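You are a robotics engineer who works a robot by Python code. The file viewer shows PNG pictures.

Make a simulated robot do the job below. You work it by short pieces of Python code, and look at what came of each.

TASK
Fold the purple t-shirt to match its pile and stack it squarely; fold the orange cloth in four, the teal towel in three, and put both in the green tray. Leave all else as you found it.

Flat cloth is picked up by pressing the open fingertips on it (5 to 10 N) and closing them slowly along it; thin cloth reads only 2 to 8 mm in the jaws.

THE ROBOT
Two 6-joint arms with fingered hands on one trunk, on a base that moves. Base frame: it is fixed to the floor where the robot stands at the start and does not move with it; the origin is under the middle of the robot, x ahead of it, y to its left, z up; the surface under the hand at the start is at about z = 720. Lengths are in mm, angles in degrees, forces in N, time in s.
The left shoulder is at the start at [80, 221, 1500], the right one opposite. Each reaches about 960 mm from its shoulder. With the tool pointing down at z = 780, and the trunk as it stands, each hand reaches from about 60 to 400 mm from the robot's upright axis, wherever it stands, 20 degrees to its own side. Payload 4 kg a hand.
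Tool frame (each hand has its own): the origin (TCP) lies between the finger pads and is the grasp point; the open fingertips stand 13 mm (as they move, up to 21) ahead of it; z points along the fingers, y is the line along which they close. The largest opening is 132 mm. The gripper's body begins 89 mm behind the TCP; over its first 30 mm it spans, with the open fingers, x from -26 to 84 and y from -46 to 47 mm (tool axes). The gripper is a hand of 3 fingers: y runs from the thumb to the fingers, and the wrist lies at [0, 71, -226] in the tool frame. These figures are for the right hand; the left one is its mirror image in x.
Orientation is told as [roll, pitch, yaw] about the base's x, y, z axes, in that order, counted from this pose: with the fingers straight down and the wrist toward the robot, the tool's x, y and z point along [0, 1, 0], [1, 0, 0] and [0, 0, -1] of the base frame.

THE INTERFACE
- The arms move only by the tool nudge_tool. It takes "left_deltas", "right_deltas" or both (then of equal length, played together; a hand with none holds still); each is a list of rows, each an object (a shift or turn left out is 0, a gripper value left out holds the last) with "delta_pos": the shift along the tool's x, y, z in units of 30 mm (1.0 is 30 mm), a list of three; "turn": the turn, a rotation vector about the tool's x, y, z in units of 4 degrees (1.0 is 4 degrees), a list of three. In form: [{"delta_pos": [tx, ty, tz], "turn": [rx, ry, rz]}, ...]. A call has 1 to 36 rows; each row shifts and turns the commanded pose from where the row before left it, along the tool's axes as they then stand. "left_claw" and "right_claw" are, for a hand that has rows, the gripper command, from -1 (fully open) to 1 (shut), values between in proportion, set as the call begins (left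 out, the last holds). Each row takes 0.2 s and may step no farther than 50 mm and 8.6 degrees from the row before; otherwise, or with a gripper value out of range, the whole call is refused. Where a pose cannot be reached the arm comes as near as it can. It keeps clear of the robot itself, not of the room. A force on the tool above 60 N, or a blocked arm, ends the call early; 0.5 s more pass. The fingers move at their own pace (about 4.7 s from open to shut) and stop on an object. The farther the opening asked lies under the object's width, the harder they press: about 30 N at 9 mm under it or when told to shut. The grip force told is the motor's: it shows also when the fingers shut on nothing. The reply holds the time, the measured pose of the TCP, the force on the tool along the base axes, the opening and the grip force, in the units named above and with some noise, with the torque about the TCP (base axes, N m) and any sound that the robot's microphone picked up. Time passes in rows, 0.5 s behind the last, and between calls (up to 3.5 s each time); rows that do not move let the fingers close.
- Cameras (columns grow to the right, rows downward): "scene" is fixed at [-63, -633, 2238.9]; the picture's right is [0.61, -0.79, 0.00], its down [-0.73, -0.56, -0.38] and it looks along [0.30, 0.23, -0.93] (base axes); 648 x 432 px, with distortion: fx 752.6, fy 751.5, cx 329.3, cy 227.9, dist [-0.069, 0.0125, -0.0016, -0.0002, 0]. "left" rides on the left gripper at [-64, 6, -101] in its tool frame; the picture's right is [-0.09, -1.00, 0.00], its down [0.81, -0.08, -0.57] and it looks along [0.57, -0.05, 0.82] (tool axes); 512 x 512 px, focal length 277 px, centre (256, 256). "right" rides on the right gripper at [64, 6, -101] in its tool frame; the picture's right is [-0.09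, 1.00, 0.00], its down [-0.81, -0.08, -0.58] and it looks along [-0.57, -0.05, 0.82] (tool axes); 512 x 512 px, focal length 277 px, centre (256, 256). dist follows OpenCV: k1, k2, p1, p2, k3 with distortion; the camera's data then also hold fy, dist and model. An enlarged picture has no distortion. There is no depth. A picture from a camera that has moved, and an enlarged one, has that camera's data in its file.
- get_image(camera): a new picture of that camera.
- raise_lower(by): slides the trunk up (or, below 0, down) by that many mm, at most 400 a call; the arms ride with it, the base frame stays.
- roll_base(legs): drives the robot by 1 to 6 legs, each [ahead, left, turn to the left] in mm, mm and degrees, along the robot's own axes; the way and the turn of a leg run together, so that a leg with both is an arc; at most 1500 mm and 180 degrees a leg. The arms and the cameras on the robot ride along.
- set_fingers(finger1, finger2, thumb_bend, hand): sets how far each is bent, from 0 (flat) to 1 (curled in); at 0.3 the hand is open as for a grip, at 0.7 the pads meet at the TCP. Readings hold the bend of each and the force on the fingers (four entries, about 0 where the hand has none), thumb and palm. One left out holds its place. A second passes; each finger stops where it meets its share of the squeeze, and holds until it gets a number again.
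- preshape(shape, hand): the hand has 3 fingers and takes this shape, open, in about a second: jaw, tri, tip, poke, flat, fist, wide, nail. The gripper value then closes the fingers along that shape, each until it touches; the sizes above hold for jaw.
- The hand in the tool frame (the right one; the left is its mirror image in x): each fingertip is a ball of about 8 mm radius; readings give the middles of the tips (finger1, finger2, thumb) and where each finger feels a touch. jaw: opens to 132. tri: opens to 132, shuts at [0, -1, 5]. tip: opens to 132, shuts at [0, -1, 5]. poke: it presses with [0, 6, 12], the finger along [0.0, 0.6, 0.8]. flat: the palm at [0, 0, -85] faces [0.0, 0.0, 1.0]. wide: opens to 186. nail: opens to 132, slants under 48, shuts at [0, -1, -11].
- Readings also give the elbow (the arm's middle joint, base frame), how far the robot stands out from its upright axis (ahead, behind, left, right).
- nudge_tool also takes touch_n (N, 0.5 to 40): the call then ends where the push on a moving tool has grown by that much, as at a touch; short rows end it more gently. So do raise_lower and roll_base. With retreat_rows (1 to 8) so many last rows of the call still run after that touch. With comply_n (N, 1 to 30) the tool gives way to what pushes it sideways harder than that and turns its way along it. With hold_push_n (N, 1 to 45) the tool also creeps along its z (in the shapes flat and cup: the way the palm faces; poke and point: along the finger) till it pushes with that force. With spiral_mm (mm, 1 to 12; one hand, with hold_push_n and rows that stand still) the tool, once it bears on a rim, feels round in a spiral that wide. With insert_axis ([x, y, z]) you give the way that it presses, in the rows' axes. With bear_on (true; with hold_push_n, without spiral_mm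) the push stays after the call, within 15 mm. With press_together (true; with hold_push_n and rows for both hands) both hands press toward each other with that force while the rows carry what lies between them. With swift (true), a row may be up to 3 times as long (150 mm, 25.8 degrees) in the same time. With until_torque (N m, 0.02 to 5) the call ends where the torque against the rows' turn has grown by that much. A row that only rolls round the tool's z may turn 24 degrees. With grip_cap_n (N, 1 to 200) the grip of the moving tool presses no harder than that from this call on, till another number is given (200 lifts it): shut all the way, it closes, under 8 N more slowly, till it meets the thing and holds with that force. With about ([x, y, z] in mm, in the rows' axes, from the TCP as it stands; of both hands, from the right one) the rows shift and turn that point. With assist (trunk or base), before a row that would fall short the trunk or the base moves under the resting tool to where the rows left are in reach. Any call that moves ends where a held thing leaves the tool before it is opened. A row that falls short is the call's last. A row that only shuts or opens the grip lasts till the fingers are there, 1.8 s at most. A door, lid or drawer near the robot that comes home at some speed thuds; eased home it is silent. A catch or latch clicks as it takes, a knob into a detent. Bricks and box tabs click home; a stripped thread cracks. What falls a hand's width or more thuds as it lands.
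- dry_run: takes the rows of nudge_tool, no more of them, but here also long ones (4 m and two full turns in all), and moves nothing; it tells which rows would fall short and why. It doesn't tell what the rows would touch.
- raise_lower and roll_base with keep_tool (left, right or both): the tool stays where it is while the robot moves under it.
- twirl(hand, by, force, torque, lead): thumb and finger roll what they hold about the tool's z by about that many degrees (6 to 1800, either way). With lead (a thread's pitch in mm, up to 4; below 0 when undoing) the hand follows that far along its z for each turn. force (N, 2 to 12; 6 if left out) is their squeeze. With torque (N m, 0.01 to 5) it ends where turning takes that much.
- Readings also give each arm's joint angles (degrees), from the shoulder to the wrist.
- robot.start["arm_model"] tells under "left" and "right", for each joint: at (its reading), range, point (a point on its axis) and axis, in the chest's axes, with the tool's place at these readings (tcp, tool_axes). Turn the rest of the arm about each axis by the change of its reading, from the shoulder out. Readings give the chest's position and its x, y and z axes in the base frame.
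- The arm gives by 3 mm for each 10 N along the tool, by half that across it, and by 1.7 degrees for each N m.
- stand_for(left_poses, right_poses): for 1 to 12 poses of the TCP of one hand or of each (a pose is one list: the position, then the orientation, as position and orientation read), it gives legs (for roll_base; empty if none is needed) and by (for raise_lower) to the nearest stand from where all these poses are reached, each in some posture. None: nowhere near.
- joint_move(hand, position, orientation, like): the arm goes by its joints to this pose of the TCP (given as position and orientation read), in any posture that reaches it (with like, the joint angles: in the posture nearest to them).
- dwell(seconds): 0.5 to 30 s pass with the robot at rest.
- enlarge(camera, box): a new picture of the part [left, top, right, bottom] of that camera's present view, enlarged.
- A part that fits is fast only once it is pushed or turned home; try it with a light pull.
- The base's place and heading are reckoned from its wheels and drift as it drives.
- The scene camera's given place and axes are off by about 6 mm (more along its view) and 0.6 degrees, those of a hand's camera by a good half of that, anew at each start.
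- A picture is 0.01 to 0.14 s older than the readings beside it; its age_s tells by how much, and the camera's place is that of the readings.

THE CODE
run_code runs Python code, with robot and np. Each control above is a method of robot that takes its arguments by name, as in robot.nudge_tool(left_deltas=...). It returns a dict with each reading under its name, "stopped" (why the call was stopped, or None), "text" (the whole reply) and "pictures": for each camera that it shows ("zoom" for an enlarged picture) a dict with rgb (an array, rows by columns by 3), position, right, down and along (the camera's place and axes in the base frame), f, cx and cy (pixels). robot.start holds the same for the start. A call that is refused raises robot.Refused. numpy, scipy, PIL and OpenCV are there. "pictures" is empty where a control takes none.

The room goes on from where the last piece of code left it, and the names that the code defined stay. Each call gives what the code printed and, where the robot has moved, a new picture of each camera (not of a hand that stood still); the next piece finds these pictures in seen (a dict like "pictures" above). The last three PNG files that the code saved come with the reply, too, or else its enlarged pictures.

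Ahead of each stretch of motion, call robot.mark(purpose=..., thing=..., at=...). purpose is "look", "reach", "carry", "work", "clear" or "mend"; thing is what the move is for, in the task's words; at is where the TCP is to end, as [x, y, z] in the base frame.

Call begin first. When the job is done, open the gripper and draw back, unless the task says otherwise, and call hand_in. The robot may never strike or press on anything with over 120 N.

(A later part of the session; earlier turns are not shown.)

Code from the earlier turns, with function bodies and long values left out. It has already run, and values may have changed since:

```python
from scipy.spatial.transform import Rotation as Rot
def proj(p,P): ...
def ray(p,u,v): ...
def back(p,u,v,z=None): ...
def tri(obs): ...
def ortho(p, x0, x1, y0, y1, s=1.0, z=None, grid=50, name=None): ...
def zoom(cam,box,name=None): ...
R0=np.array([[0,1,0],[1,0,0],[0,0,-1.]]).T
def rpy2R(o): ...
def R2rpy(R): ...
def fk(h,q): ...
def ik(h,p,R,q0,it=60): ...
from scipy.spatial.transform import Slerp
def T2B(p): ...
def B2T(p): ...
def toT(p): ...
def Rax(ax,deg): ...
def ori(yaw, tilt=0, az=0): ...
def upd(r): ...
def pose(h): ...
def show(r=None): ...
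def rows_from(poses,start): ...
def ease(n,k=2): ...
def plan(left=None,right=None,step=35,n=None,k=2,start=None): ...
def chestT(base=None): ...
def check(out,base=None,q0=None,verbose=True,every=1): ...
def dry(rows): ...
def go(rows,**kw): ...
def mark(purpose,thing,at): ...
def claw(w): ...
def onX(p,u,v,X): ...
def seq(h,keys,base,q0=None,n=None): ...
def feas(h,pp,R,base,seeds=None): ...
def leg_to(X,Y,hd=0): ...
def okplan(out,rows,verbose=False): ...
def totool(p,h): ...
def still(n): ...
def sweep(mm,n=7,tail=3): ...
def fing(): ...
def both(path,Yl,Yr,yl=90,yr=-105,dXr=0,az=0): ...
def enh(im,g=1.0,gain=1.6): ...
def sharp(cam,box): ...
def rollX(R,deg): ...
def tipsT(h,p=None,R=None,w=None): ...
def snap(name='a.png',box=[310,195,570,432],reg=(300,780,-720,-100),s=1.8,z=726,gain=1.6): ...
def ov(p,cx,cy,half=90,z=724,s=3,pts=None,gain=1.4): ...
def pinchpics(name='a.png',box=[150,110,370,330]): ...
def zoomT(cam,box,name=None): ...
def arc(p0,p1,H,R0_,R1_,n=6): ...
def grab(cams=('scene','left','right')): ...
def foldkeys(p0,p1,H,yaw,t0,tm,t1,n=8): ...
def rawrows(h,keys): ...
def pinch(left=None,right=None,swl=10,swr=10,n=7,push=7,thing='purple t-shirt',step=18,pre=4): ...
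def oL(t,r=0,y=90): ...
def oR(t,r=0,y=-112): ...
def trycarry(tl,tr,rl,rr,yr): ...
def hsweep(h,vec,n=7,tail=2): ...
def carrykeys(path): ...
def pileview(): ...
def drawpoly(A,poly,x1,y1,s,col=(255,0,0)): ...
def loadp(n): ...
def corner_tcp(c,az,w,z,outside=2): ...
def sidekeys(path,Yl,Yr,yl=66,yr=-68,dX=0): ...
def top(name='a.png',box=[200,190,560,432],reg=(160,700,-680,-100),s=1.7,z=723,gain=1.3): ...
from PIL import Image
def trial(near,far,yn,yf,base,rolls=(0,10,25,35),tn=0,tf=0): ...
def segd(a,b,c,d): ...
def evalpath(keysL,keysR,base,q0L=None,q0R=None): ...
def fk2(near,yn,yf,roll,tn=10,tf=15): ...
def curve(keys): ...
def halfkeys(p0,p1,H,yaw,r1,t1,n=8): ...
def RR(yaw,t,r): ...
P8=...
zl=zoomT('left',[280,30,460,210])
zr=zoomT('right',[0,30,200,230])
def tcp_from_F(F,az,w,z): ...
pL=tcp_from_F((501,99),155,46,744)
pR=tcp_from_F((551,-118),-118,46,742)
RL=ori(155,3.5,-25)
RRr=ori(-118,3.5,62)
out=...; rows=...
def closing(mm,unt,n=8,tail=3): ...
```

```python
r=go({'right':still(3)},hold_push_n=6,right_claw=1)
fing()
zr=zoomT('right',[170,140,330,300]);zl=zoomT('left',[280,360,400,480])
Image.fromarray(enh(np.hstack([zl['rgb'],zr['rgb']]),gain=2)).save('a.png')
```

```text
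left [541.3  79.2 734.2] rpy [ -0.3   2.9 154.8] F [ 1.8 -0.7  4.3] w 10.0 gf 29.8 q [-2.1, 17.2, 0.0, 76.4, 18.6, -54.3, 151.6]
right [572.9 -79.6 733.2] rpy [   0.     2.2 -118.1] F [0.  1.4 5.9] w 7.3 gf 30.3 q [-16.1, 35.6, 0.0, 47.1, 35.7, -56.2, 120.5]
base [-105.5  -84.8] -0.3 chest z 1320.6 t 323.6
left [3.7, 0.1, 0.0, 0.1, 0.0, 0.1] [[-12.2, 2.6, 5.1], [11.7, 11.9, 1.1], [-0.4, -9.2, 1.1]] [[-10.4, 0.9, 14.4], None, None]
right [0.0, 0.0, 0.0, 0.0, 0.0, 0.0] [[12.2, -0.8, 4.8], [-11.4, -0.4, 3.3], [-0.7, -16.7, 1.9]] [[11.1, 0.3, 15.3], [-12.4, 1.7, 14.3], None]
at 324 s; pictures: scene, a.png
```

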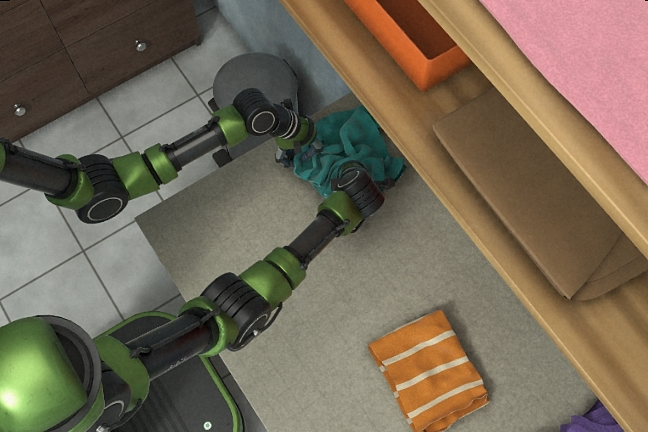

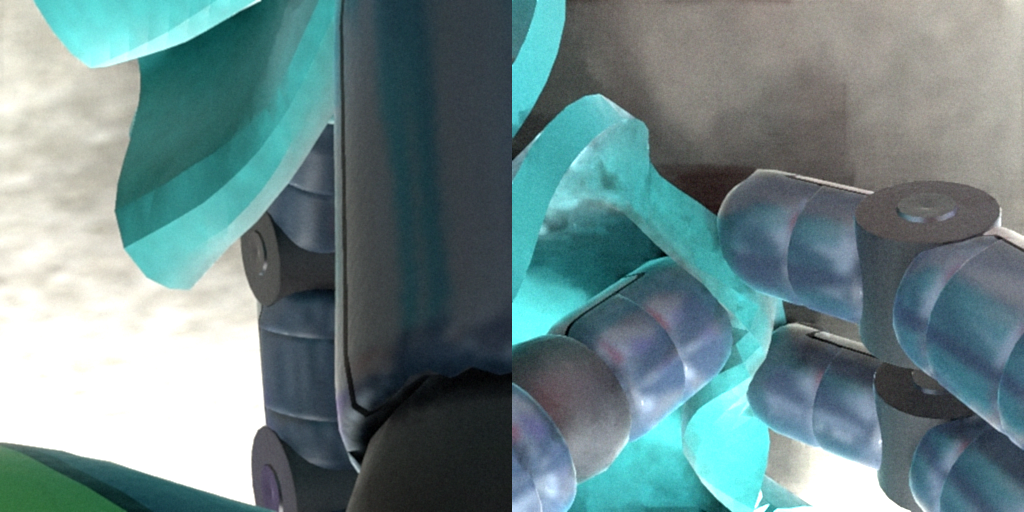

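```python
Lk=[((541,80,775),ori(153,5)),((535,82,860),ori(145,12)),((525,84,980),ori(133,22)),((512,85,1085),ori(125,32))]
Rk=[((572,-84,775),ori(-120,5)),((555,-130,860),ori(-125,12)),((532,-205,980),ori(-131,22)),((512,-255,1085),ori(-135,32))]
out,rows=plan(left=Lk,right=Rk,step=20,k=3)
if okplan(out,rows,True):
    mark('work','teal towel',(512,85,1085))
    r=go(rows)
    P9=grab()
    Image.fromarray(enh(np.hstack([P9['left']['rgb'],P9['right']['rgb']]),gain=1.5)).resize((1536,768),Image.LANCZOS).save('h.png')
    z=zoomT('scene',[220,70,460,330]);Image.fromarray(enh(z['rgb'],gain=1.5)).resize((1296,864),Image.LANCZOS).save('a.png')
```

```text
l 0 [541.  79. 738.] q [ -2.  17.  76.  18. -55. 152.] e 0.0 elb [122. 129. 974.] wr [466. 113. 960.]
l 3 [541.  80. 776.] q [ -2.  16.  84.  18. -59. 151.] e 0.0 elb [115. 129. 971.] wr [458. 112. 995.]
l 6 [538.  81. 826.] q [ -2.  15.  94.  20. -65. 147.] e 0.0 elb [106. 131. 968.] wr [ 443.  118. 1039.]
l 9 [534.  82. 876.] q [ -1.  14. 102.  23. -70. 143.] e 0.0 elb [103. 132. 966.] wr [ 426.  124. 1083.]
l 12 [530.  83. 927.] q [ -0.  15. 109.  25. -75. 139.] e 0.0 elb [106. 134. 967.] wr [ 411.  129. 1126.]
l 15 [525.  84. 977.] q [  0.  16. 115.  28. -81. 136.] e 0.0 elb [115. 136. 971.] wr [ 397.  135. 1168.]
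l 18 [ 520.   85. 1027.] q [  1.  18. 121.  30. -85. 134.] e 0.0 elb [126. 137. 976.] wr [ 379.  138. 1209.]
l 21 [ 514.   85. 1073.] q [  1.  20. 126.  32. -89. 132.] e 0.2 elb [140. 138. 982.] wr [ 362.  142. 1245.]
l 23 [ 512.   85. 1085.] q [  1.  21. 127.  33. -91. 132.] e 0.0 elb [145. 139. 985.] wr [ 358.  143. 1255.]
r 0 [573. -80. 738.] q [-16.  36.  48.  35. -56. 121.] e 0.0 elb [ 210. -239. 1038.] wr [ 533. -149.  961.]
r 3 [572. -85. 780.] q [-17.  31.  63.  29. -61. 128.] e 0.0 elb [ 185. -243. 1018.] wr [ 515. -146. 1002.]
r 6 [ 562. -111.  830.] q [-15.  25.  80.  26. -66. 133.] e 0.0 elb [ 157. -257.  997.] wr [ 487. -170. 1046.]
r 9 [ 551. -141.  879.] q [-13.  21.  93.  25. -71. 135.] e 0.0 elb [ 137. -269.  985.] wr [ 458. -199. 1088.]
r 12 [ 542. -172.  926.] q [-10.  19. 103.  24. -75. 137.] e 0.0 elb [ 127. -280.  979.] wr [ 432. -228. 1128.]
r 15 [ 533. -202.  975.] q [ -7.  18. 112.  25. -79. 138.] e 0.0 elb [ 123. -288.  977.] wr [ 407. -256. 1167.]
r 18 [ 523. -228. 1025.] q [ -4.  18. 120.  26. -82. 139.] e 0.0 elb [ 124. -296.  977.] wr [ 380. -280. 1206.]
r 21 [ 514. -249. 1072.] q [ -1.  19. 126.  27. -85. 140.] e 0.3 elb [ 131. -304.  980.] wr [ 356. -300. 1240.]
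r 23 [ 512. -255. 1085.] q [ -0.  20. 128.  27. -85. 140.] e 0.0 elb [ 134. -306.  982.] wr [ 350. -305. 1250.]
rows 24 ik err 0.3 max joint step 6.0 dry: every row is in reach
left [ 513.4   85.7 1082.3] rpy [-26.6  17.4 121. ] F [-0.6  1.5 -3.4] w 7.3 gf 30.6 q [1.8, 21.2, 0.0, 126.9, 32.8, -91.1, 132.3]
right [ 511.4 -255.  1082.1] rpy [  23.8   21.8 -130.1] F [-1.5 -0.5 -1.2] w 7.2 gf 30.3 q [-0.8, 19.6, 0.0, 128.1, 26.9, -85.6, 140.3]
base [-105.5  -84.8] -0.3 chest z 1320.5 t 328.8
at 330 s; pictures: scene, right, left, h.png, a.png
```

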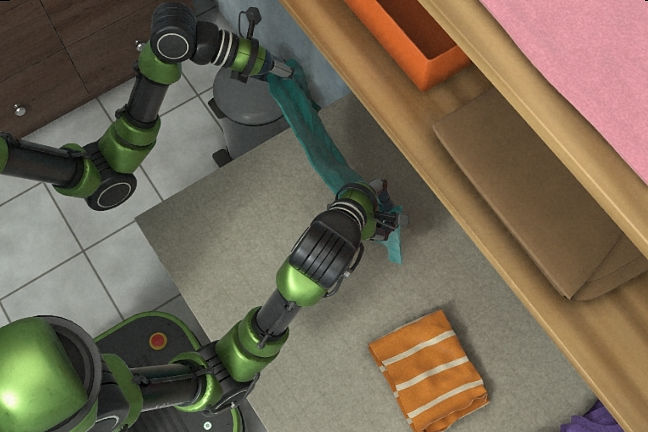

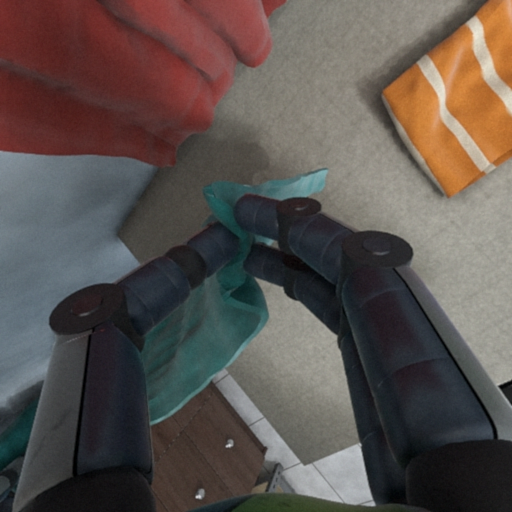

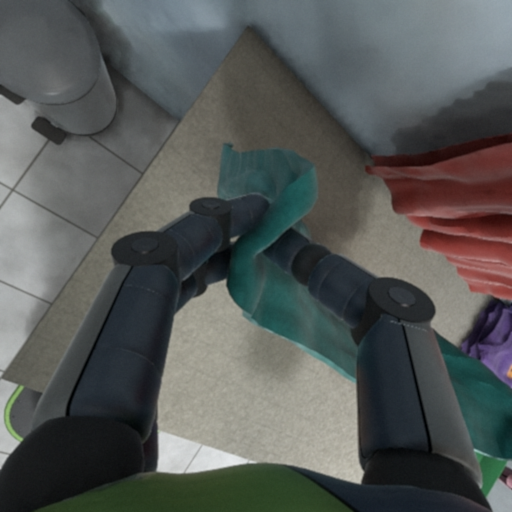

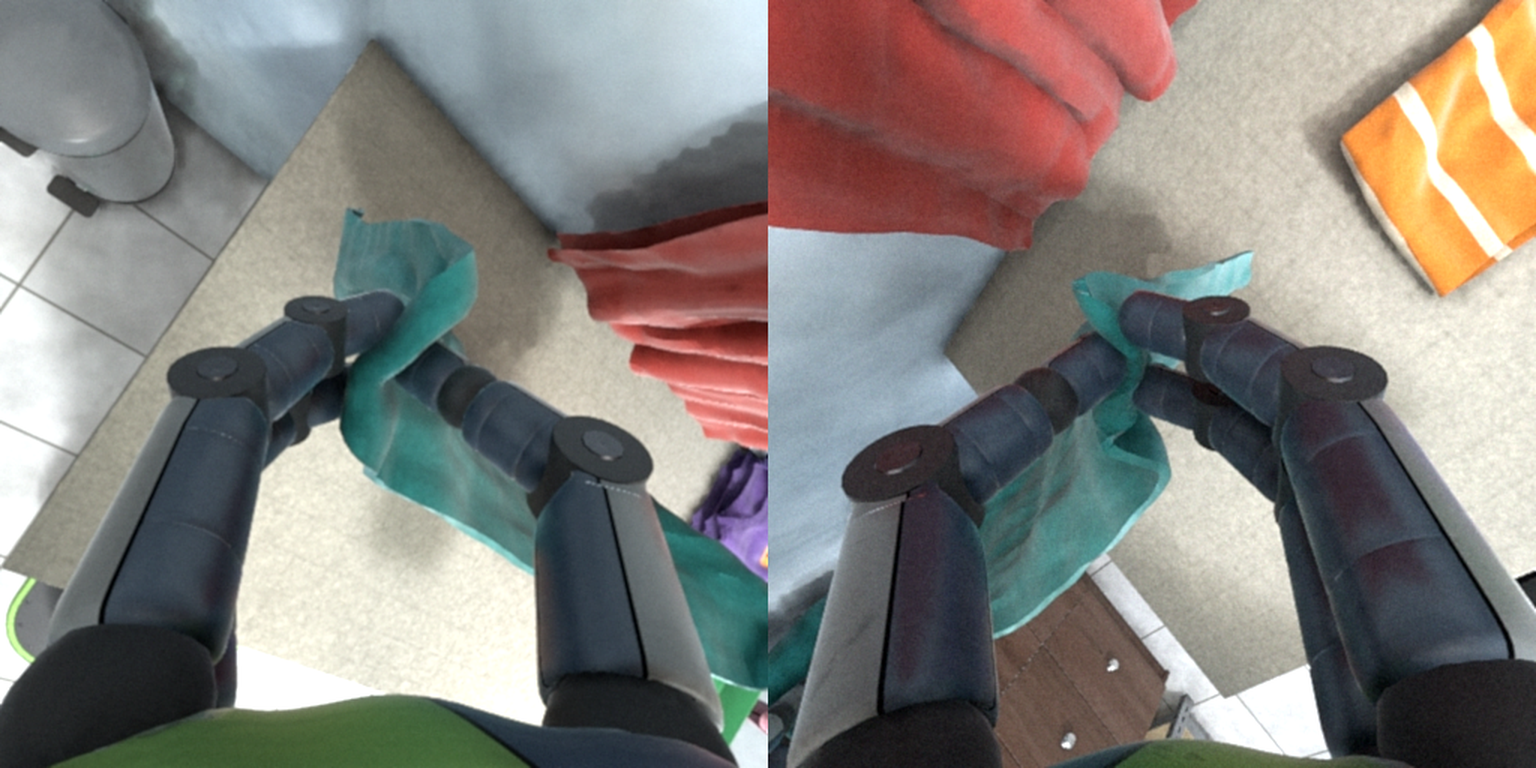

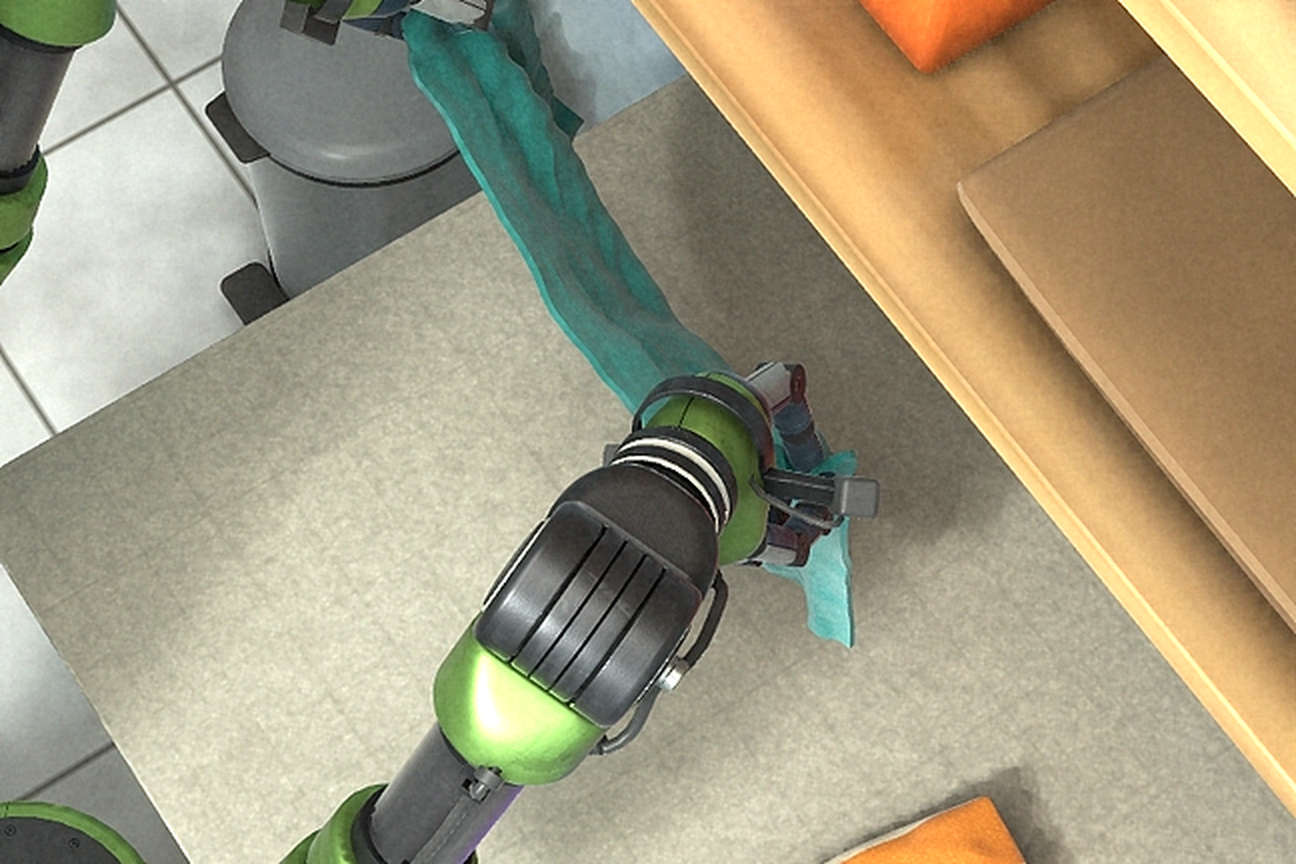

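```python
print(tri([(P9['left'],232,141),(z,289,62)]))
print(tri([(P9['right'],322,168),(z,426,323.5)]))
# top edge: scene polyline vs hand camera polylines
sc=np.array([(410,55),(440,110),(480,185),(520,250),(550,310),(590,365),(630,410)])/2
def match(cam,poly):
    pts=[]
    poly=np.array(poly,float);dense=np.vstack([np.linspace(poly[i],poly[i+1],30) for i in range(len(poly)-1)])
    for u,v in sc:
        best=min((np.linalg.norm(proj(cam,back(z,u,v,zz))-dense,axis=1).min(),zz) for zz in np.arange(900,1110,2.))
        print((u,v),np.round(back(z,u,v,best[1])),round(best[0],1))
match(P9['left'],[(229,280),(243,317),(290,343),(355,382)])
match(P9['right'],[(265,320),(240,350),(200,393),(150,424)])
```

```text
(array([612.15419964,  99.70797696, 866.09131807]), [array([-1.6,  2.4]), array([ 2. , -1.6])])
(array([ 561.57922609, -274.01430658,  831.05445525]), [array([0.1, 0.5]), array([ 0.5, -0.1])])
(np.float64(205.0), np.float64(27.5)) [ 485.   69. 1088.] 0.4
(np.float64(220.0), np.float64(55.0)) [ 484.   37. 1078.] 0.8
(np.float64(240.0), np.float64(92.5)) [ 481.   -6. 1062.] 1.0
(np.float64(260.0), np.float64(125.0)) [ 481.  -46. 1052.] 3.7
(np.float64(275.0), np.float64(155.0)) [ 481.  -74. 1028.] 8.2
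(np.float64(295.0), np.float64(182.5)) [ 487. -105. 1006.] 18.1
(np.float64(315.0), np.float64(205.0)) [ 495. -132.  988.] 28.1
(np.float64(205.0), np.float64(27.5)) [523. 150. 952.] 45.1
(np.float64(220.0), np.float64(55.0)) [510.  92. 980.] 38.0
(np.float64(240.0), np.float64(92.5)) [ 494.   18. 1016.] 25.2
(np.float64(260.0), np.float64(125.0)) [ 483.  -42. 1044.] 12.1
(np.float64(275.0), np.float64(155.0)) [ 474.  -87. 1056.] 0.9
(np.float64(295.0), np.float64(182.5)) [ 473. -127. 1060.] 0.8
(np.float64(315.0), np.float64(205.0)) [ 474. -162. 1066.] 0.3
at 330 s; pictures: none, as the robot has not moved
```

```python
path=[(478,1010,32,356),(445,955,32,360),(372,872,30,362),(292,797,25,362),(238,751,18,362)]
Lk=[((x,-100+s/2+(8 if i==0 else 0),zz),ori(120-i,t)) for i,(x,zz,t,s) in enumerate(path)]
Rk=[((x,-100-s/2+(8 if i==0 else 0),zz),ori(-137-i,t)) for i,(x,zz,t,s) in enumerate(path)]
out,rows=plan(left=Lk,right=Rk,step=20,k=3)
if okplan(out,rows,True):
    mark('work','teal towel',(238,81,751))
    r=go(rows)
    P10=grab()
    Image.fromarray(enh(np.hstack([P10['left']['rgb'],P10['right']['rgb']]),gain=1.5)).resize((1536,768),Image.LANCZOS).save('h.png')
    top('a.png',box=[120,110,450,400],reg=(140,620,-400,190),s=2,z=724,gain=1.5)
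```

```text
l 0 [ 511.   86. 1078.] q [  2.  21. 126.  33. -90. 132.] e 0.1 elb [141. 139. 983.] wr [ 359.  144. 1249.]
l 3 [ 492.   86. 1037.] q [  2.  14. 128.  34. -87. 126.] e 0.0 elb [100. 139. 965.] wr [ 342.  146. 1209.]
l 6 [464.  84. 985.] q [  2.   5. 129.  36. -82. 119.] e 0.0 elb [ 41. 137. 949.] wr [ 315.  145. 1158.]
l 9 [431.  80. 936.] q [  2.  -4. 130.  36. -76. 114.] e 0.0 elb [-17. 136. 943.] wr [ 284.  142. 1111.]
l 12 [391.  81. 892.] q [  2. -13. 130.  38. -71. 109.] e 0.0 elb [-73. 134. 946.] wr [ 248.  143. 1069.]
l 15 [349.  81. 850.] q [  2. -21. 130.  40. -66. 104.] e 0.0 elb [-123.  132.  956.] wr [ 213.  144. 1032.]
l 18 [306.  81. 809.] q [  3. -27. 128.  42. -63.  99.] e 0.0 elb [-164.  130.  970.] wr [178. 144. 998.]
l 21 [261.  81. 770.] q [  3. -32. 126.  43. -62.  97.] e 0.0 elb [-192.  127.  982.] wr [151. 144. 969.]
l 24 [238.  81. 751.] q [  4. -34. 125.  43. -63.  96.] e 0.0 elb [-203.  126.  988.] wr [139. 145. 956.]
r 0 [ 510. -256. 1078.] q [ -0.  19. 128.  27. -85. 140.] e 0.1 elb [ 128. -306.  978.] wr [ 348. -306. 1243.]
r 3 [ 492. -265. 1037.] q [  1.  12. 129.  28. -79. 137.] e 0.0 elb [  83. -309.  961.] wr [ 329. -313. 1202.]
r 6 [ 464. -275.  985.] q [  3.   2. 130.  30. -72. 133.] e 0.0 elb [  22. -309.  948.] wr [ 301. -323. 1149.]
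r 9 [ 431. -280.  937.] q [  4.  -7. 131.  33. -65. 128.] e 0.0 elb [ -37. -306.  944.] wr [ 268. -327. 1101.]
r 12 [ 391. -281.  892.] q [  4. -16. 131.  35. -59. 124.] e 0.0 elb [ -94. -301.  950.] wr [ 231. -327. 1060.]
r 15 [ 350. -281.  850.] q [  5. -23. 130.  38. -53. 119.] e 0.0 elb [-143. -296.  962.] wr [ 195. -327. 1022.]
r 18 [ 306. -281.  809.] q [  6. -30. 128.  41. -49. 114.] e 0.0 elb [-183. -289.  977.] wr [ 159. -327.  989.]
r 21 [ 261. -281.  770.] q [  7. -35. 126.  42. -48. 112.] e 0.0 elb [-211. -284.  991.] wr [ 129. -326.  961.]
r 24 [ 238. -281.  751.] q [  7. -37. 125.  42. -48. 112.] e 0.0 elb [-222. -281.  998.] wr [ 116. -325.  949.]
rows 25 ik err 0.3 max joint step 3.2 dry: every row is in reach
left [239.1  80.7 750.4] rpy [-16.4   7.8 114.8] F [ 0.2  0.4 -1.4] w 7.0 gf 30.3 q [4.0, -33.8, 0.0, 124.7, 43.2, -62.7, 95.6]
right [ 238.3 -281.3  750.9] rpy [  11.6   14.  -139.8] F [-1.1 -0.3 -0.8] w 7.0 gf 30.1 q [6.5, -36.9, 0.0, 124.9, 41.4, -47.2, 112.5]
base [-105.5  -84.8] -0.3 chest z 1320.5 t 339.9
at 340 s; pictures: scene, right, left, h.png, a.png
```

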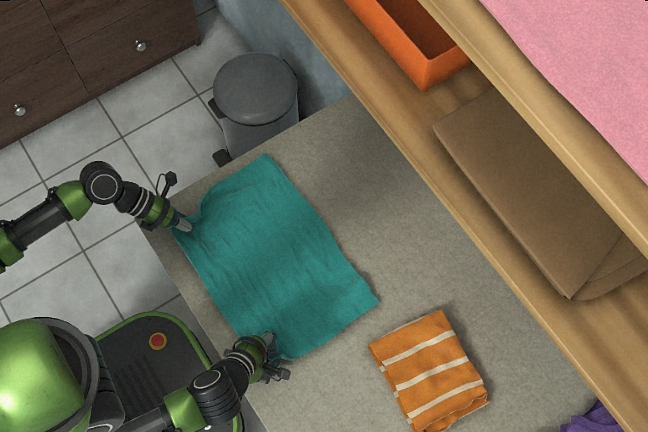

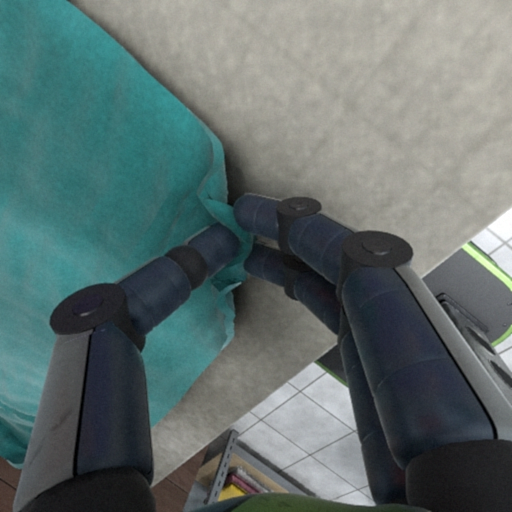

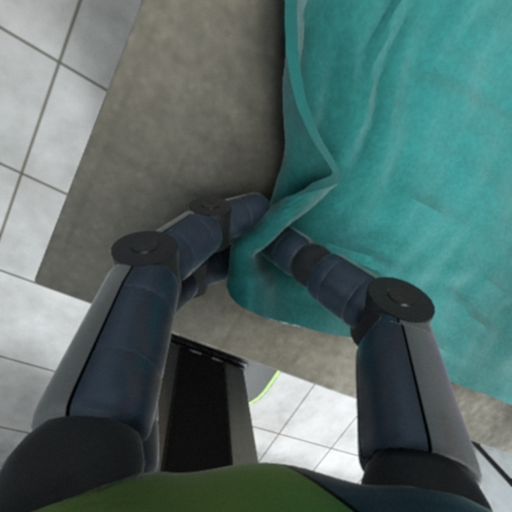

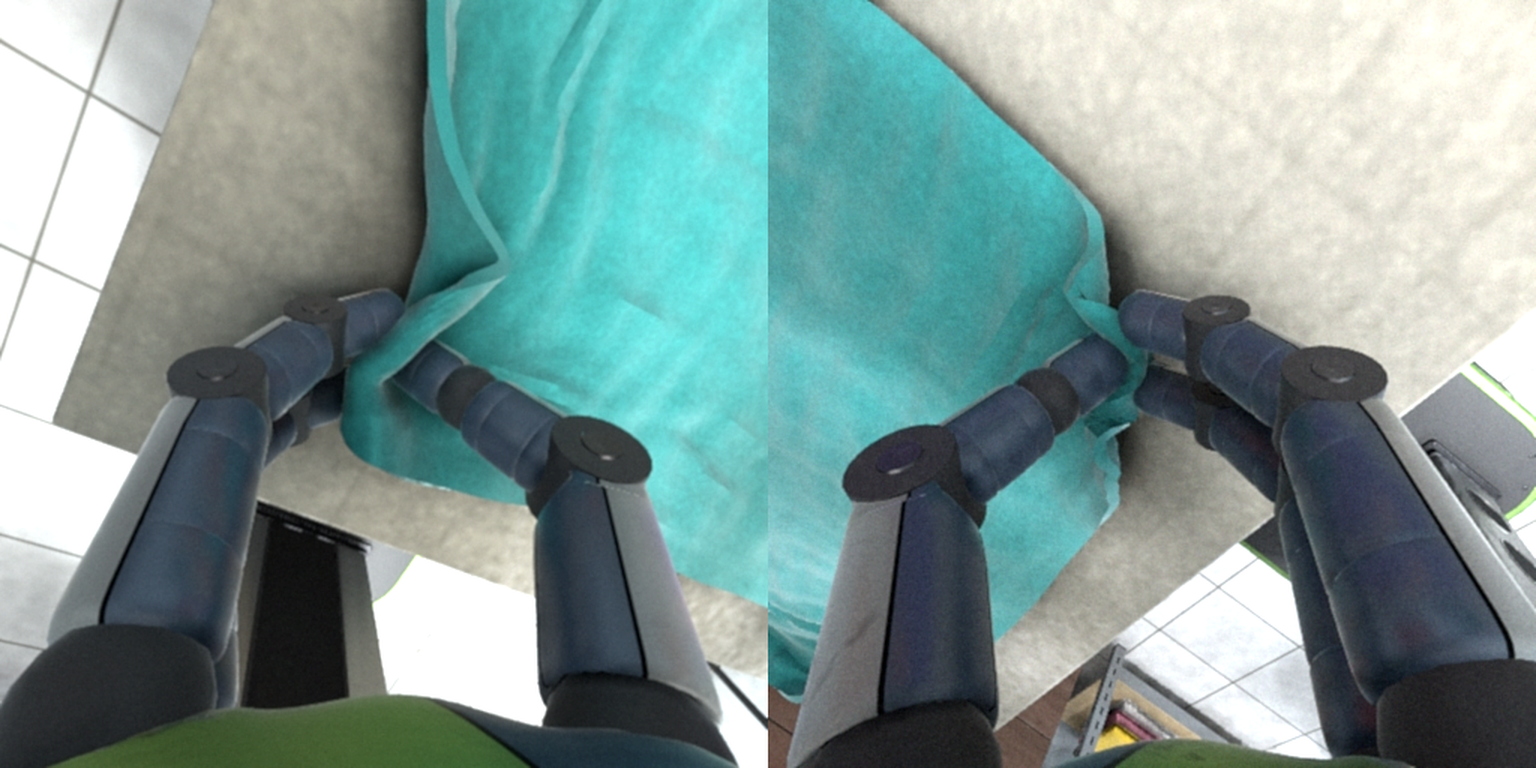

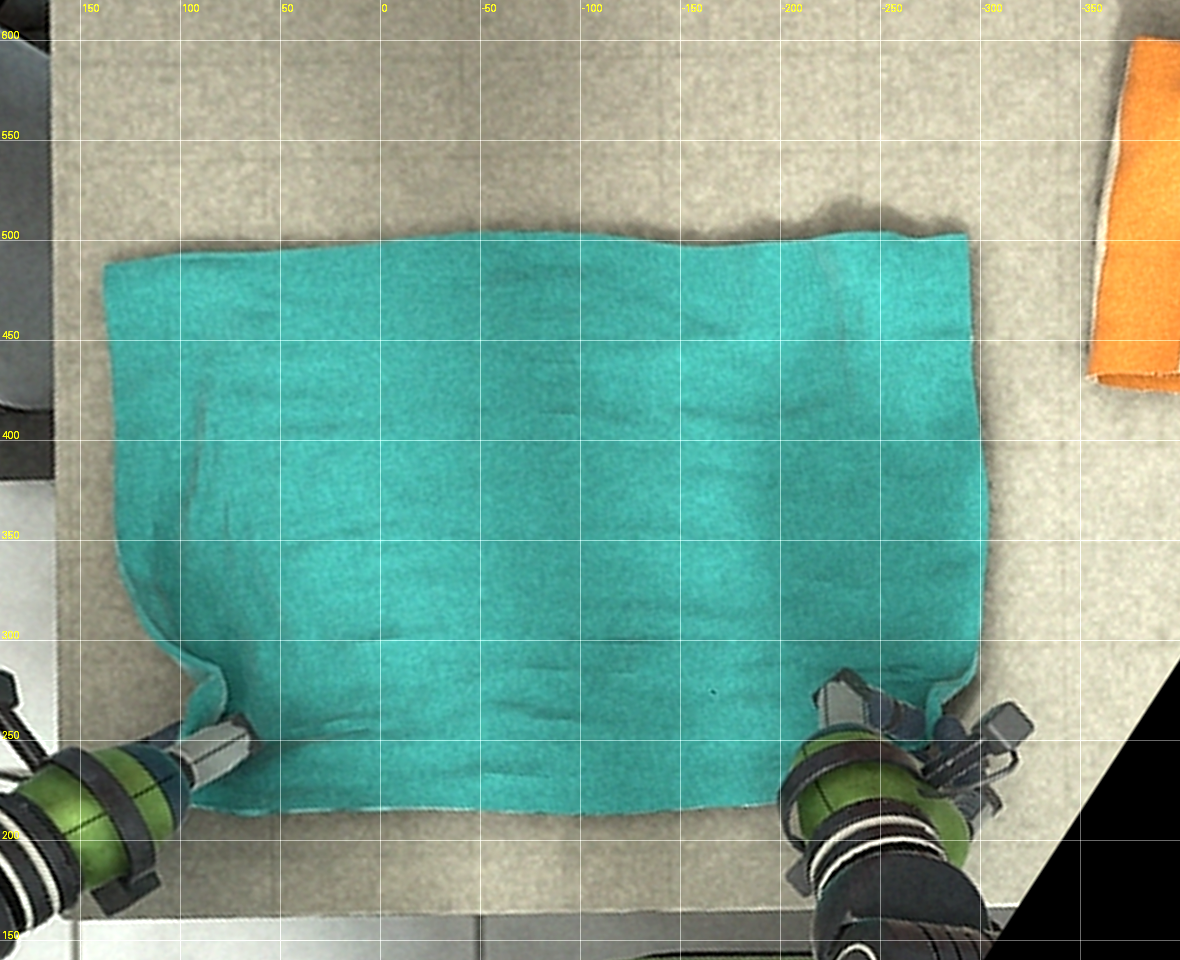

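```python
out,rows=plan(left=[((234,103,748),ori(112,14)),((226,135,750),ori(110,10))],step=12,k=1)
rows={'left':still(2)+rows['left']}
if okplan(out,rows):
    mark('clear','teal towel',(226,135,750))
    r=go(rows,left_claw=claw(26))
    Lk=[((232,140,790),ori(108,10)),((330,30,850),ori(100,10)),((440,-180,835),ori(93,6)),((476,-268,785),rollX(ori(90,2),3))]
    out,rows=plan(left=Lk,step=32,k=3)
    if okplan(out,rows,True):
        mark('reach','teal towel',(478,-272,736))
        r=go(rows,left_claw=claw(44))
        P11=grab()
        Image.fromarray(enh(np.hstack([P11['left']['rgb'],P11['right']['rgb']]),gain=1.5)).resize((1536,768),Image.LANCZOS).save('h.png')
        top('a.png',box=[120,110,450,400],reg=(140,620,-400,190),s=2,z=724,gain=1.5)
        Image.fromarray(ov(P11['left'],460,-270,half=90,z=724,s=4)).save('b.png')
```

```text
rows 8 ik err 0.2 max joint step 5.5 dry: left hand would fall short: row 6, 7, 8 (row 6: the arm would meet the robot's body; short by 9.0 mm and 1.0 degrees; the last pose is in reach with the trunk moved by -150.0 mm; with assist the robot looks for a place from which the rows are in reach)
at 340 s; pictures: scene
```

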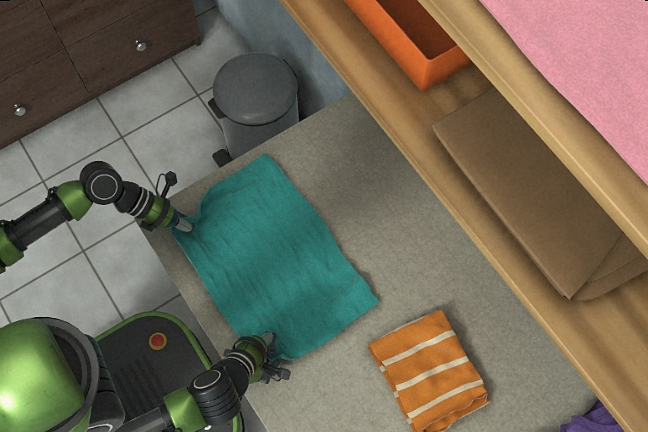

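```python
for keys in ([((240,103,748),ori(112,10)),((240,133,749),ori(108,2))],[((243,103,748),ori(108,8)),((246,133,749),ori(100,0))]):
    out,rows=plan(left=keys,step=12,k=1);okplan(out,rows)
pr,Rr=pose('right')
def nearkeys(p0,p1,H,y0,y1,t0,t1,az1,n=8):
    ks=[];sl=Slerp([0,1],Rot.from_matrix([ori(0,t0),ori(0,t1,az1)]))
    for i in range(1,n+1):
        a=np.pi*i/n;s=(1-np.cos(a))/2;u=0.5*s+0.5*i/n
        R=sl(u).as_matrix()@R0.T@ori(y0+(y1-y0)*u)
        ks.append((np.array(p0,float)*(1-s)+np.array(p1,float)*s+[0,0,H*np.sin(a)],R))
    return ks
Rk=nearkeys(pr,(238,-55,755),80,-141,-42,18,28,-42)
out,rows=plan(right=Rk,step=22,k=3);okplan(out,rows,True)
```

```text
rows 8 ik err 0.2 max joint step 4.6 dry: every row is in reach
rows 11 ik err 0.2 max joint step 4.1 dry: every row is in reach
r 0 [ 238. -281.  756.] q [  7. -36. 125.  41. -49. 112.] e 0.1 elb [-222. -282.  996.] wr [ 116. -325.  953.]
r 3 [ 238. -268.  790.] q [  2. -36. 132.  37. -57. 112.] e 0.0 elb [-220. -297.  994.] wr [ 124. -314.  992.]
r 6 [ 238. -236.  816.] q [ -9. -33. 136.  29. -65. 114.] e 0.0 elb [-203. -331.  986.] wr [ 135. -281. 1024.]
r 9 [ 238. -200.  829.] q [-20. -28. 137.  22. -73. 116.] e 0.0 elb [-168. -356.  973.] wr [ 148. -241. 1044.]
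r 12 [ 238. -162.  833.] q [-30. -22. 135.  18. -82. 115.] e 0.0 elb [-124. -360.  960.] wr [ 162. -194. 1054.]
r 15 [ 238. -125.  828.] q [-38. -16. 130.  16. -91. 112.] e 0.0 elb [ -82. -346.  950.] wr [ 176. -144. 1055.]
r 18 [238. -90. 812.] q [-45.  -9. 122.  14. -98. 107.] e 0.0 elb [ -48. -322.  945.] wr [ 189.  -92. 1043.]
r 21 [238. -62. 782.] q [ -49.   -4.  112.   13. -102.   99.] e 0.0 elb [ -23. -296.  944.] wr [ 201.  -44. 1014.]
r 24 [238. -55. 755.] q [ -50.   -2.  105.   12. -103.   95.] e 0.0 elb [ -15. -287.  945.] wr [206. -26. 987.]
rows 25 ik err 0.2 max joint step 4.0 dry: every row is in reach
at 340 s; pictures: scene
```

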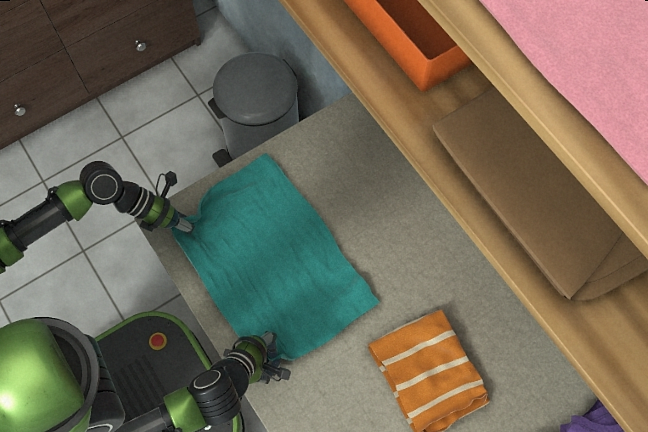

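```python
out,rows=plan(left=[((240,103,747),ori(112,10)),((240,133,747),ori(108,2))],step=14,k=1)
rows={'left':still(2)+rows['left']}
if okplan(out,rows):
    mark('clear','teal towel',(240,133,747))
    r=go(rows,left_claw=claw(26))
    Lk=[((250,140,790),ori(106,4)),((340,30,850),ori(100,8)),((440,-180,835),ori(93,6)),((476,-268,785),rollX(ori(90,2),3))]
    out,rows=plan(left=Lk,step=32,k=3)
    if okplan(out,rows,True):
        mark('reach','teal towel',(478,-272,736))
        r=go(rows,left_claw=claw(44))
        P11=grab()
        Image.fromarray(enh(np.hstack([P11['left']['rgb'],P11['right']['rgb']]),gain=1.5)).resize((1536,768),Image.LANCZOS).save('h.png')
        top('a.png',box=[120,110,450,400],reg=(140,620,-400,190),s=2,z=724,gain=1.5)
        Image.fromarray(ov(P11['left'],460,-270,half=90,z=724,s=4)).save('b.png')
```

```text
rows 9 ik err 0.2 max joint step 5.3 dry: every row is in reach
left [239.2 132.8 746.7] rpy [ -2.    0.7 108.1] F [ 0.2  0.4 -0.1] w 26.6 gf 0.1 q [16.2, -21.2, 0.0, 119.9, 40.7, -93.5, 96.2]
right [ 238.4 -281.3  750.9] rpy [  11.6   14.  -139.8] F [-1.  -0.4 -0.9] w 7.0 gf 29.9 q [6.5, -36.9, 0.0, 124.9, 41.4, -47.2, 112.5]
base [-105.5  -84.8] -0.3 chest z 1320.5 t 343.0
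l 0 [241. 135. 755.] q [ 16. -21. 121.  41. -95.  97.] e 0.1 elb [-121.  109.  956.] wr [209. 203. 980.]
l 3 [265. 131. 810.] q [  14.  -16.  127.   42. -101.  101.] e 0.0 elb [-96. 119. 950.] wr [ 228.  199. 1033.]
l 6 [326.  51. 848.] q [ -2.  -7. 125.  39. -97. 113.] e 0.0 elb [-36. 136. 944.] wr [ 284.  121. 1070.]
l 9 [374. -30. 849.] q [-14.   3. 115.  35. -92. 119.] e 0.0 elb [ 24. 122. 948.] wr [ 335.   40. 1071.]
l 12 [ 414. -119.  842.] q [-24.  13. 100.  32. -87. 123.] e 0.0 elb [ 82.  86. 964.] wr [ 382.  -49. 1066.]
l 15 [ 450. -204.  828.] q [-30.  25.  81.  30. -80. 123.] e 0.0 elb [136.  38. 997.] wr [ 428. -136. 1053.]
l 18 [ 474. -262.  790.] q [-34.  37.  55.  31. -70. 119.] e 0.0 elb [ 181.   -8. 1043.] wr [ 464. -202. 1018.]
l 19 [ 476. -268.  785.] q [-34.  38.  52.  31. -69. 118.] e 0.0 elb [ 187.  -14. 1051.] wr [ 468. -209. 1014.]
rows 20 ik err 0.1 max joint step 9.8 dry: every row is in reach
left [ 476.5 -268.7  783.9] rpy [-1.9 -3.1 89.9] F [ 0.2  0.9 -0.4] w 44.1 gf 0.0 q [-34.4, 37.5, 0.0, 53.5, 30.8, -69.4, 118.4]
right [ 238.9 -282.   750.4] rpy [  11.5   14.  -139.9] F [-1.1 -0.5 -0.9] w 7.0 gf 29.9 q [6.5, -36.9, 0.0, 125.0, 41.4, -47.2, 112.5]
base [-105.5  -84.8] -0.3 chest z 1320.5 t 347.9
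at 348 s; pictures: scene, left, h.png, a.png, b.png
```

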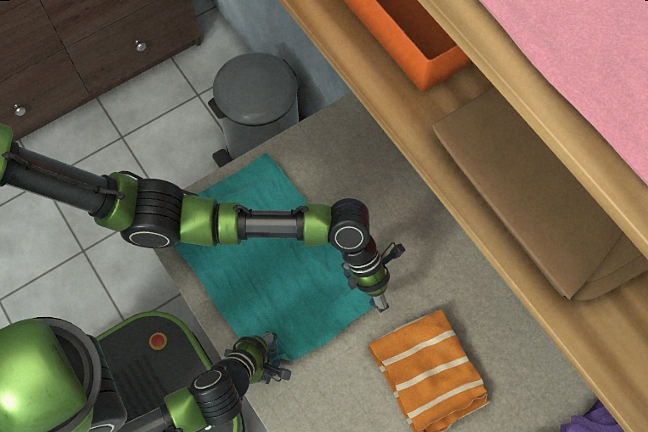

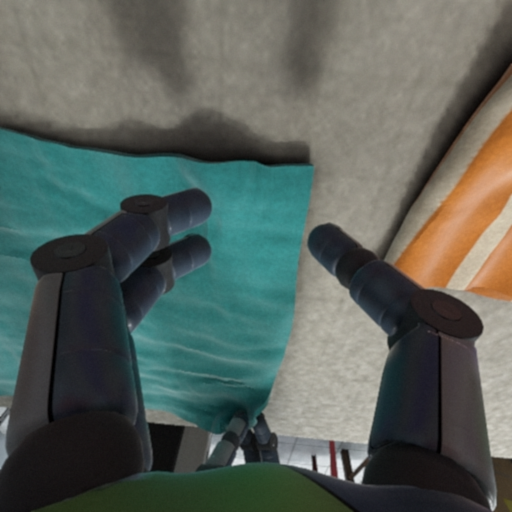

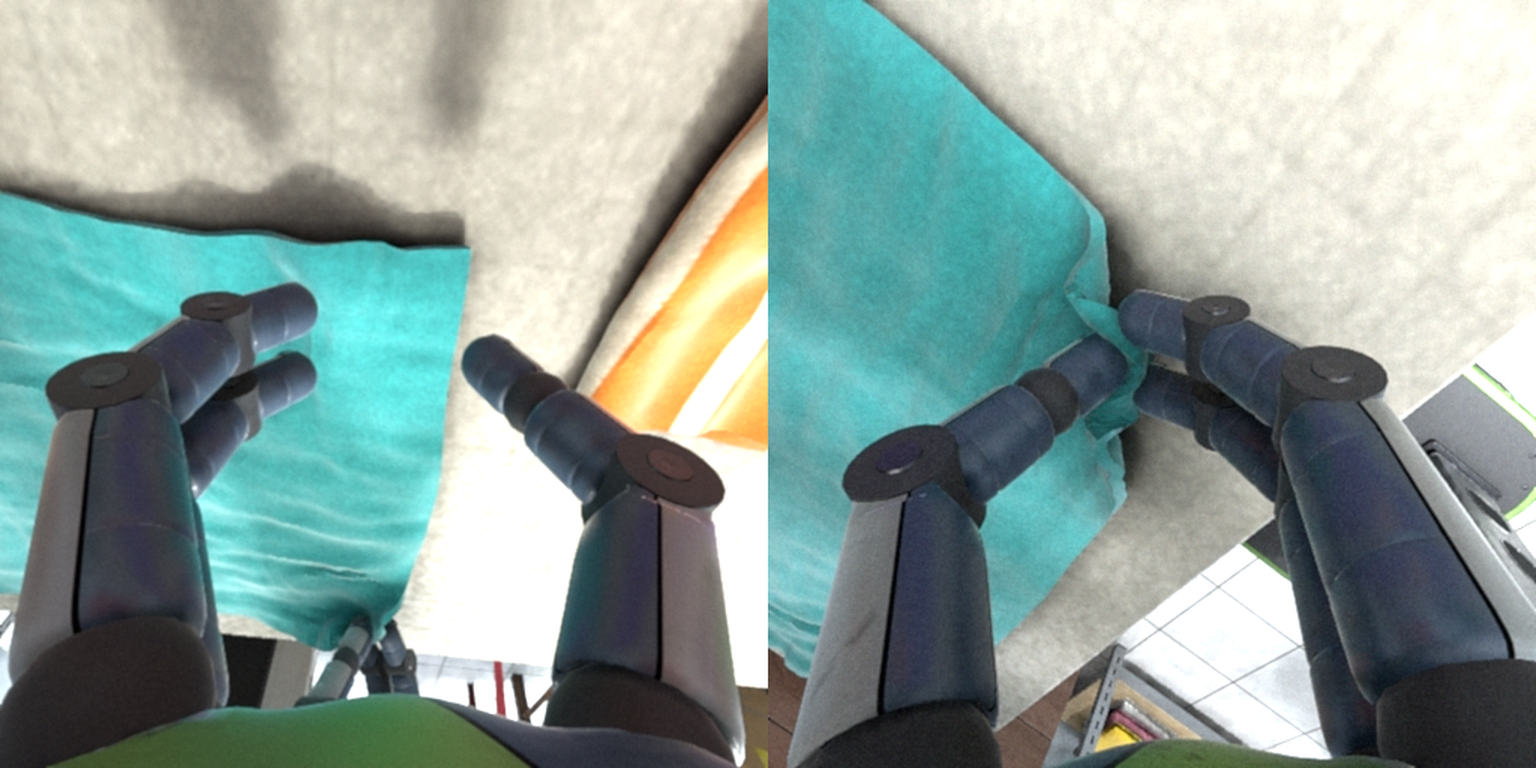

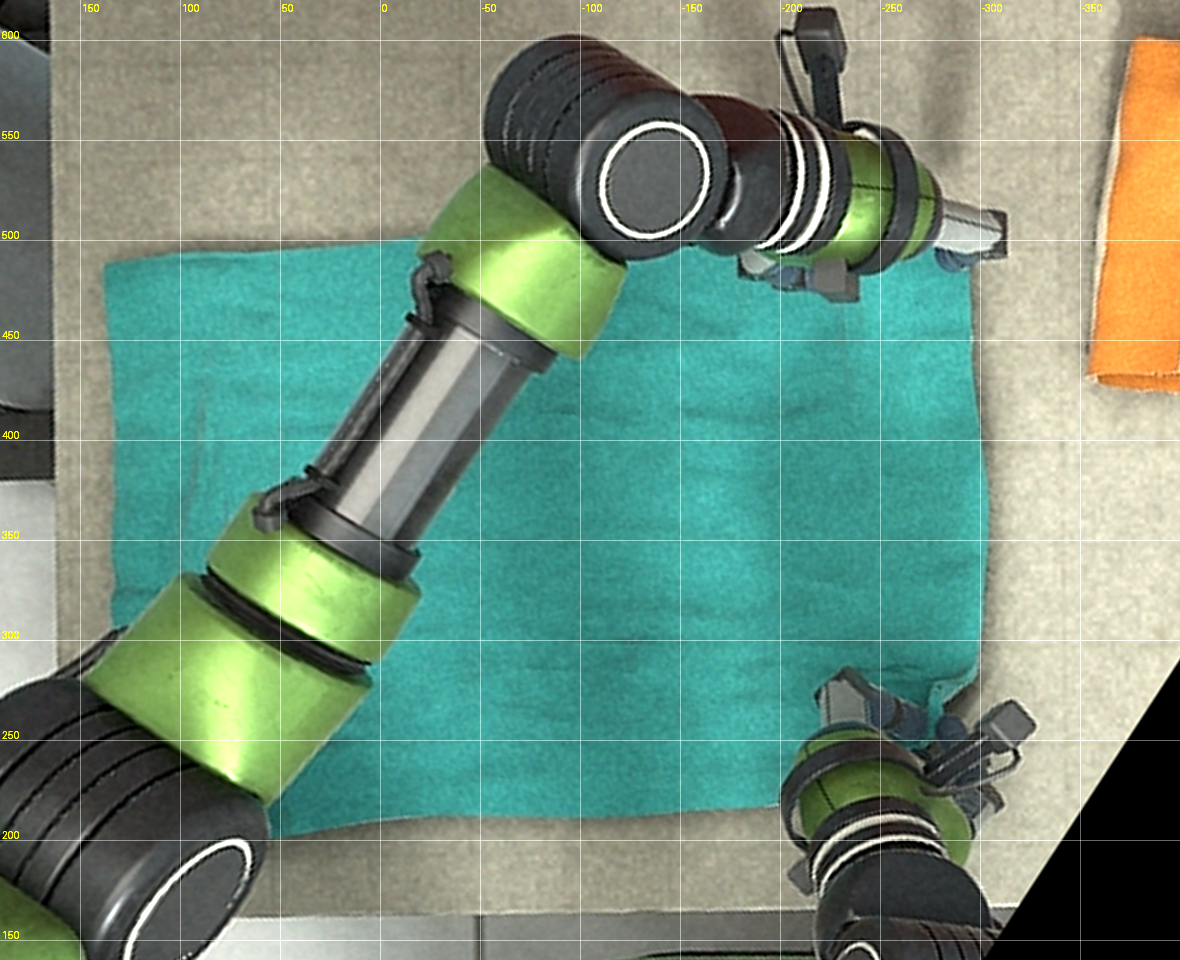

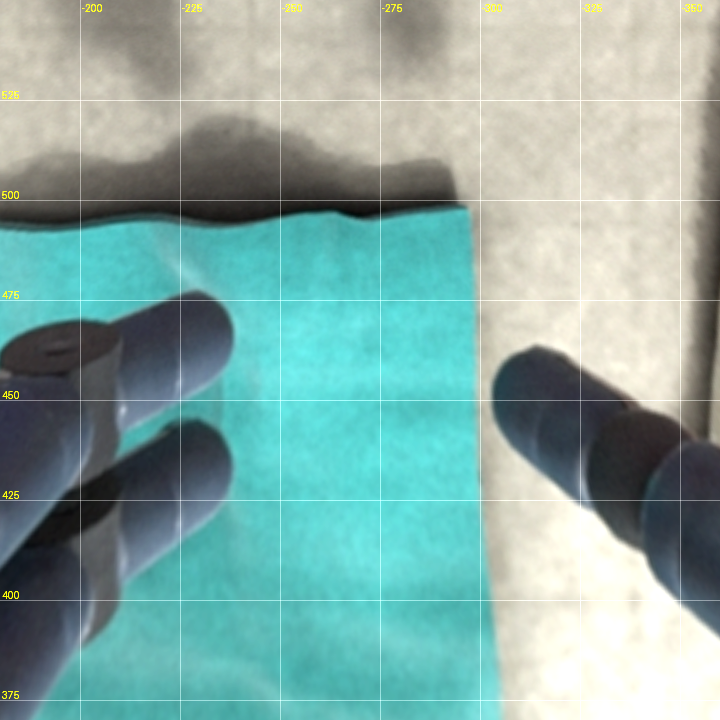

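```python
out,rows=plan(left=[((474,-276.5,741),rollX(ori(90,0),2.2))],step=12,k=2)
if okplan(out,rows,True):
    r=go(rows,left_claw=claw(38))
    r=go({'left':still(4)},hold_push_n=7)
    fing(); print(tipsT('left').round(1))
    mark('work','teal towel',(474,-264,735))
    r=go({'left':sweep(-12,7,5)},hold_push_n=7,left_claw=1)
    fing()
    pinchpics('a.png',[110,90,410,390])
```

```text
l 0 [ 476. -269.  780.] q [-34.  39.  51.  31. -68. 118.] e 0.2 elb [ 189.  -16. 1051.] wr [ 469. -210. 1009.]
l 3 [ 475. -275.  752.] q [-34.  41.  41.  34. -63. 114.] e 0.0 elb [ 199.  -23. 1064.] wr [ 473. -213.  980.]
l 5 [ 474. -276.  741.] q [-34.  43.  36.  35. -60. 112.] e 0.1 elb [ 204.  -27. 1071.] wr [ 474. -214.  969.]
rows 6 ik err 0.3 max joint step 4.0 dry: every row is in reach
left [ 474.3 -276.2  741.6] rpy [-0.1 -2.1 90.1] F [0.1 0.1 0. ] w 37.6 gf 0.1 q [-34.4, 41.2, 0.0, 39.5, 34.8, -61.5, 113.2]
right [ 238.9 -282.   750.4] rpy [  11.5   14.  -139.9] F [-1.1 -0.4 -1. ] w 7.0 gf 30.4 q [6.5, -37.0, 0.0, 125.0, 41.4, -47.2, 112.5]
base [-105.5  -84.8] -0.3 chest z 1320.5 t 349.5
left [ 474.4 -276.1  735.2] rpy [-0.2 -2.1 90.2] F [-0.8  1.8  9.8] w 38.9 gf 0.0 q [-34.4, 42.1, 0.0, 36.5, 35.5, -59.7, 111.8]
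right [ 238.6 -281.7  750.4] rpy [  11.5   14.  -139.8] F [-1.  -0.4 -0.6] w 7.0 gf 30.1 q [6.5, -36.8, 0.0, 124.9, 41.4, -47.2, 112.5]
base [-105.6  -84.8] -0.3 chest z 1320.7 t 350.9
left [0.0, 0.0, 0.0, 0.0, 2.6, 0.1] [[-11.7, 26.7, 4.4], [11.4, 26.7, 5.4], [-0.3, -26.8, 3.8]] [None, None, [2.0, -30.3, 13.6]]
right [0.0, 0.0, 0.0, 0.0, 0.0, 0.0] [[12.4, -1.9, 3.4], [-12.2, -0.6, 2.7], [-0.7, -16.7, 1.9]] [[11.1, 0.3, 15.3], [-12.4, 1.7, 14.3], None]
[[ 486.  -249.3  731.8]
 [ 462.9 -249.3  730.7]
 [ 474.8 -302.8  730.4]]
left [ 474.9 -263.3  735.3] rpy [-0.2 -2.2 90.2] F [1.4 0.7 3. ] w 7.0 gf 30.4 q [-33.4, 39.6, 0.0, 41.2, 35.0, -62.1, 112.4]
right [ 239.1 -281.8  750.5] rpy [  11.5   14.  -139.9] F [-1.  -0.5 -0.8] w 7.0 gf 29.9 q [6.5, -36.9, 0.0, 125.0, 41.4, -47.2, 112.5]
base [-105.5  -84.8] -0.3 chest z 1320.4 t 353.7
left [0.1, 0.0, 0.2, 0.1, 0.0, 0.0] [[-12.7, 10.3, 3.5], [12.2, 7.8, 3.8], [0.1, -7.3, 1.3]] [None, None, [2.0, -30.3, 13.6]]
right [0.1, 0.0, 0.0, 0.0, 0.0, 0.0] [[12.4, -1.9, 3.4], [-12.2, -0.6, 2.7], [-0.7, -16.7, 1.9]] [[11.1, 0.3, 15.3], [-12.4, 1.7, 14.3], None]
at 354 s; pictures: scene, left, a.png
```

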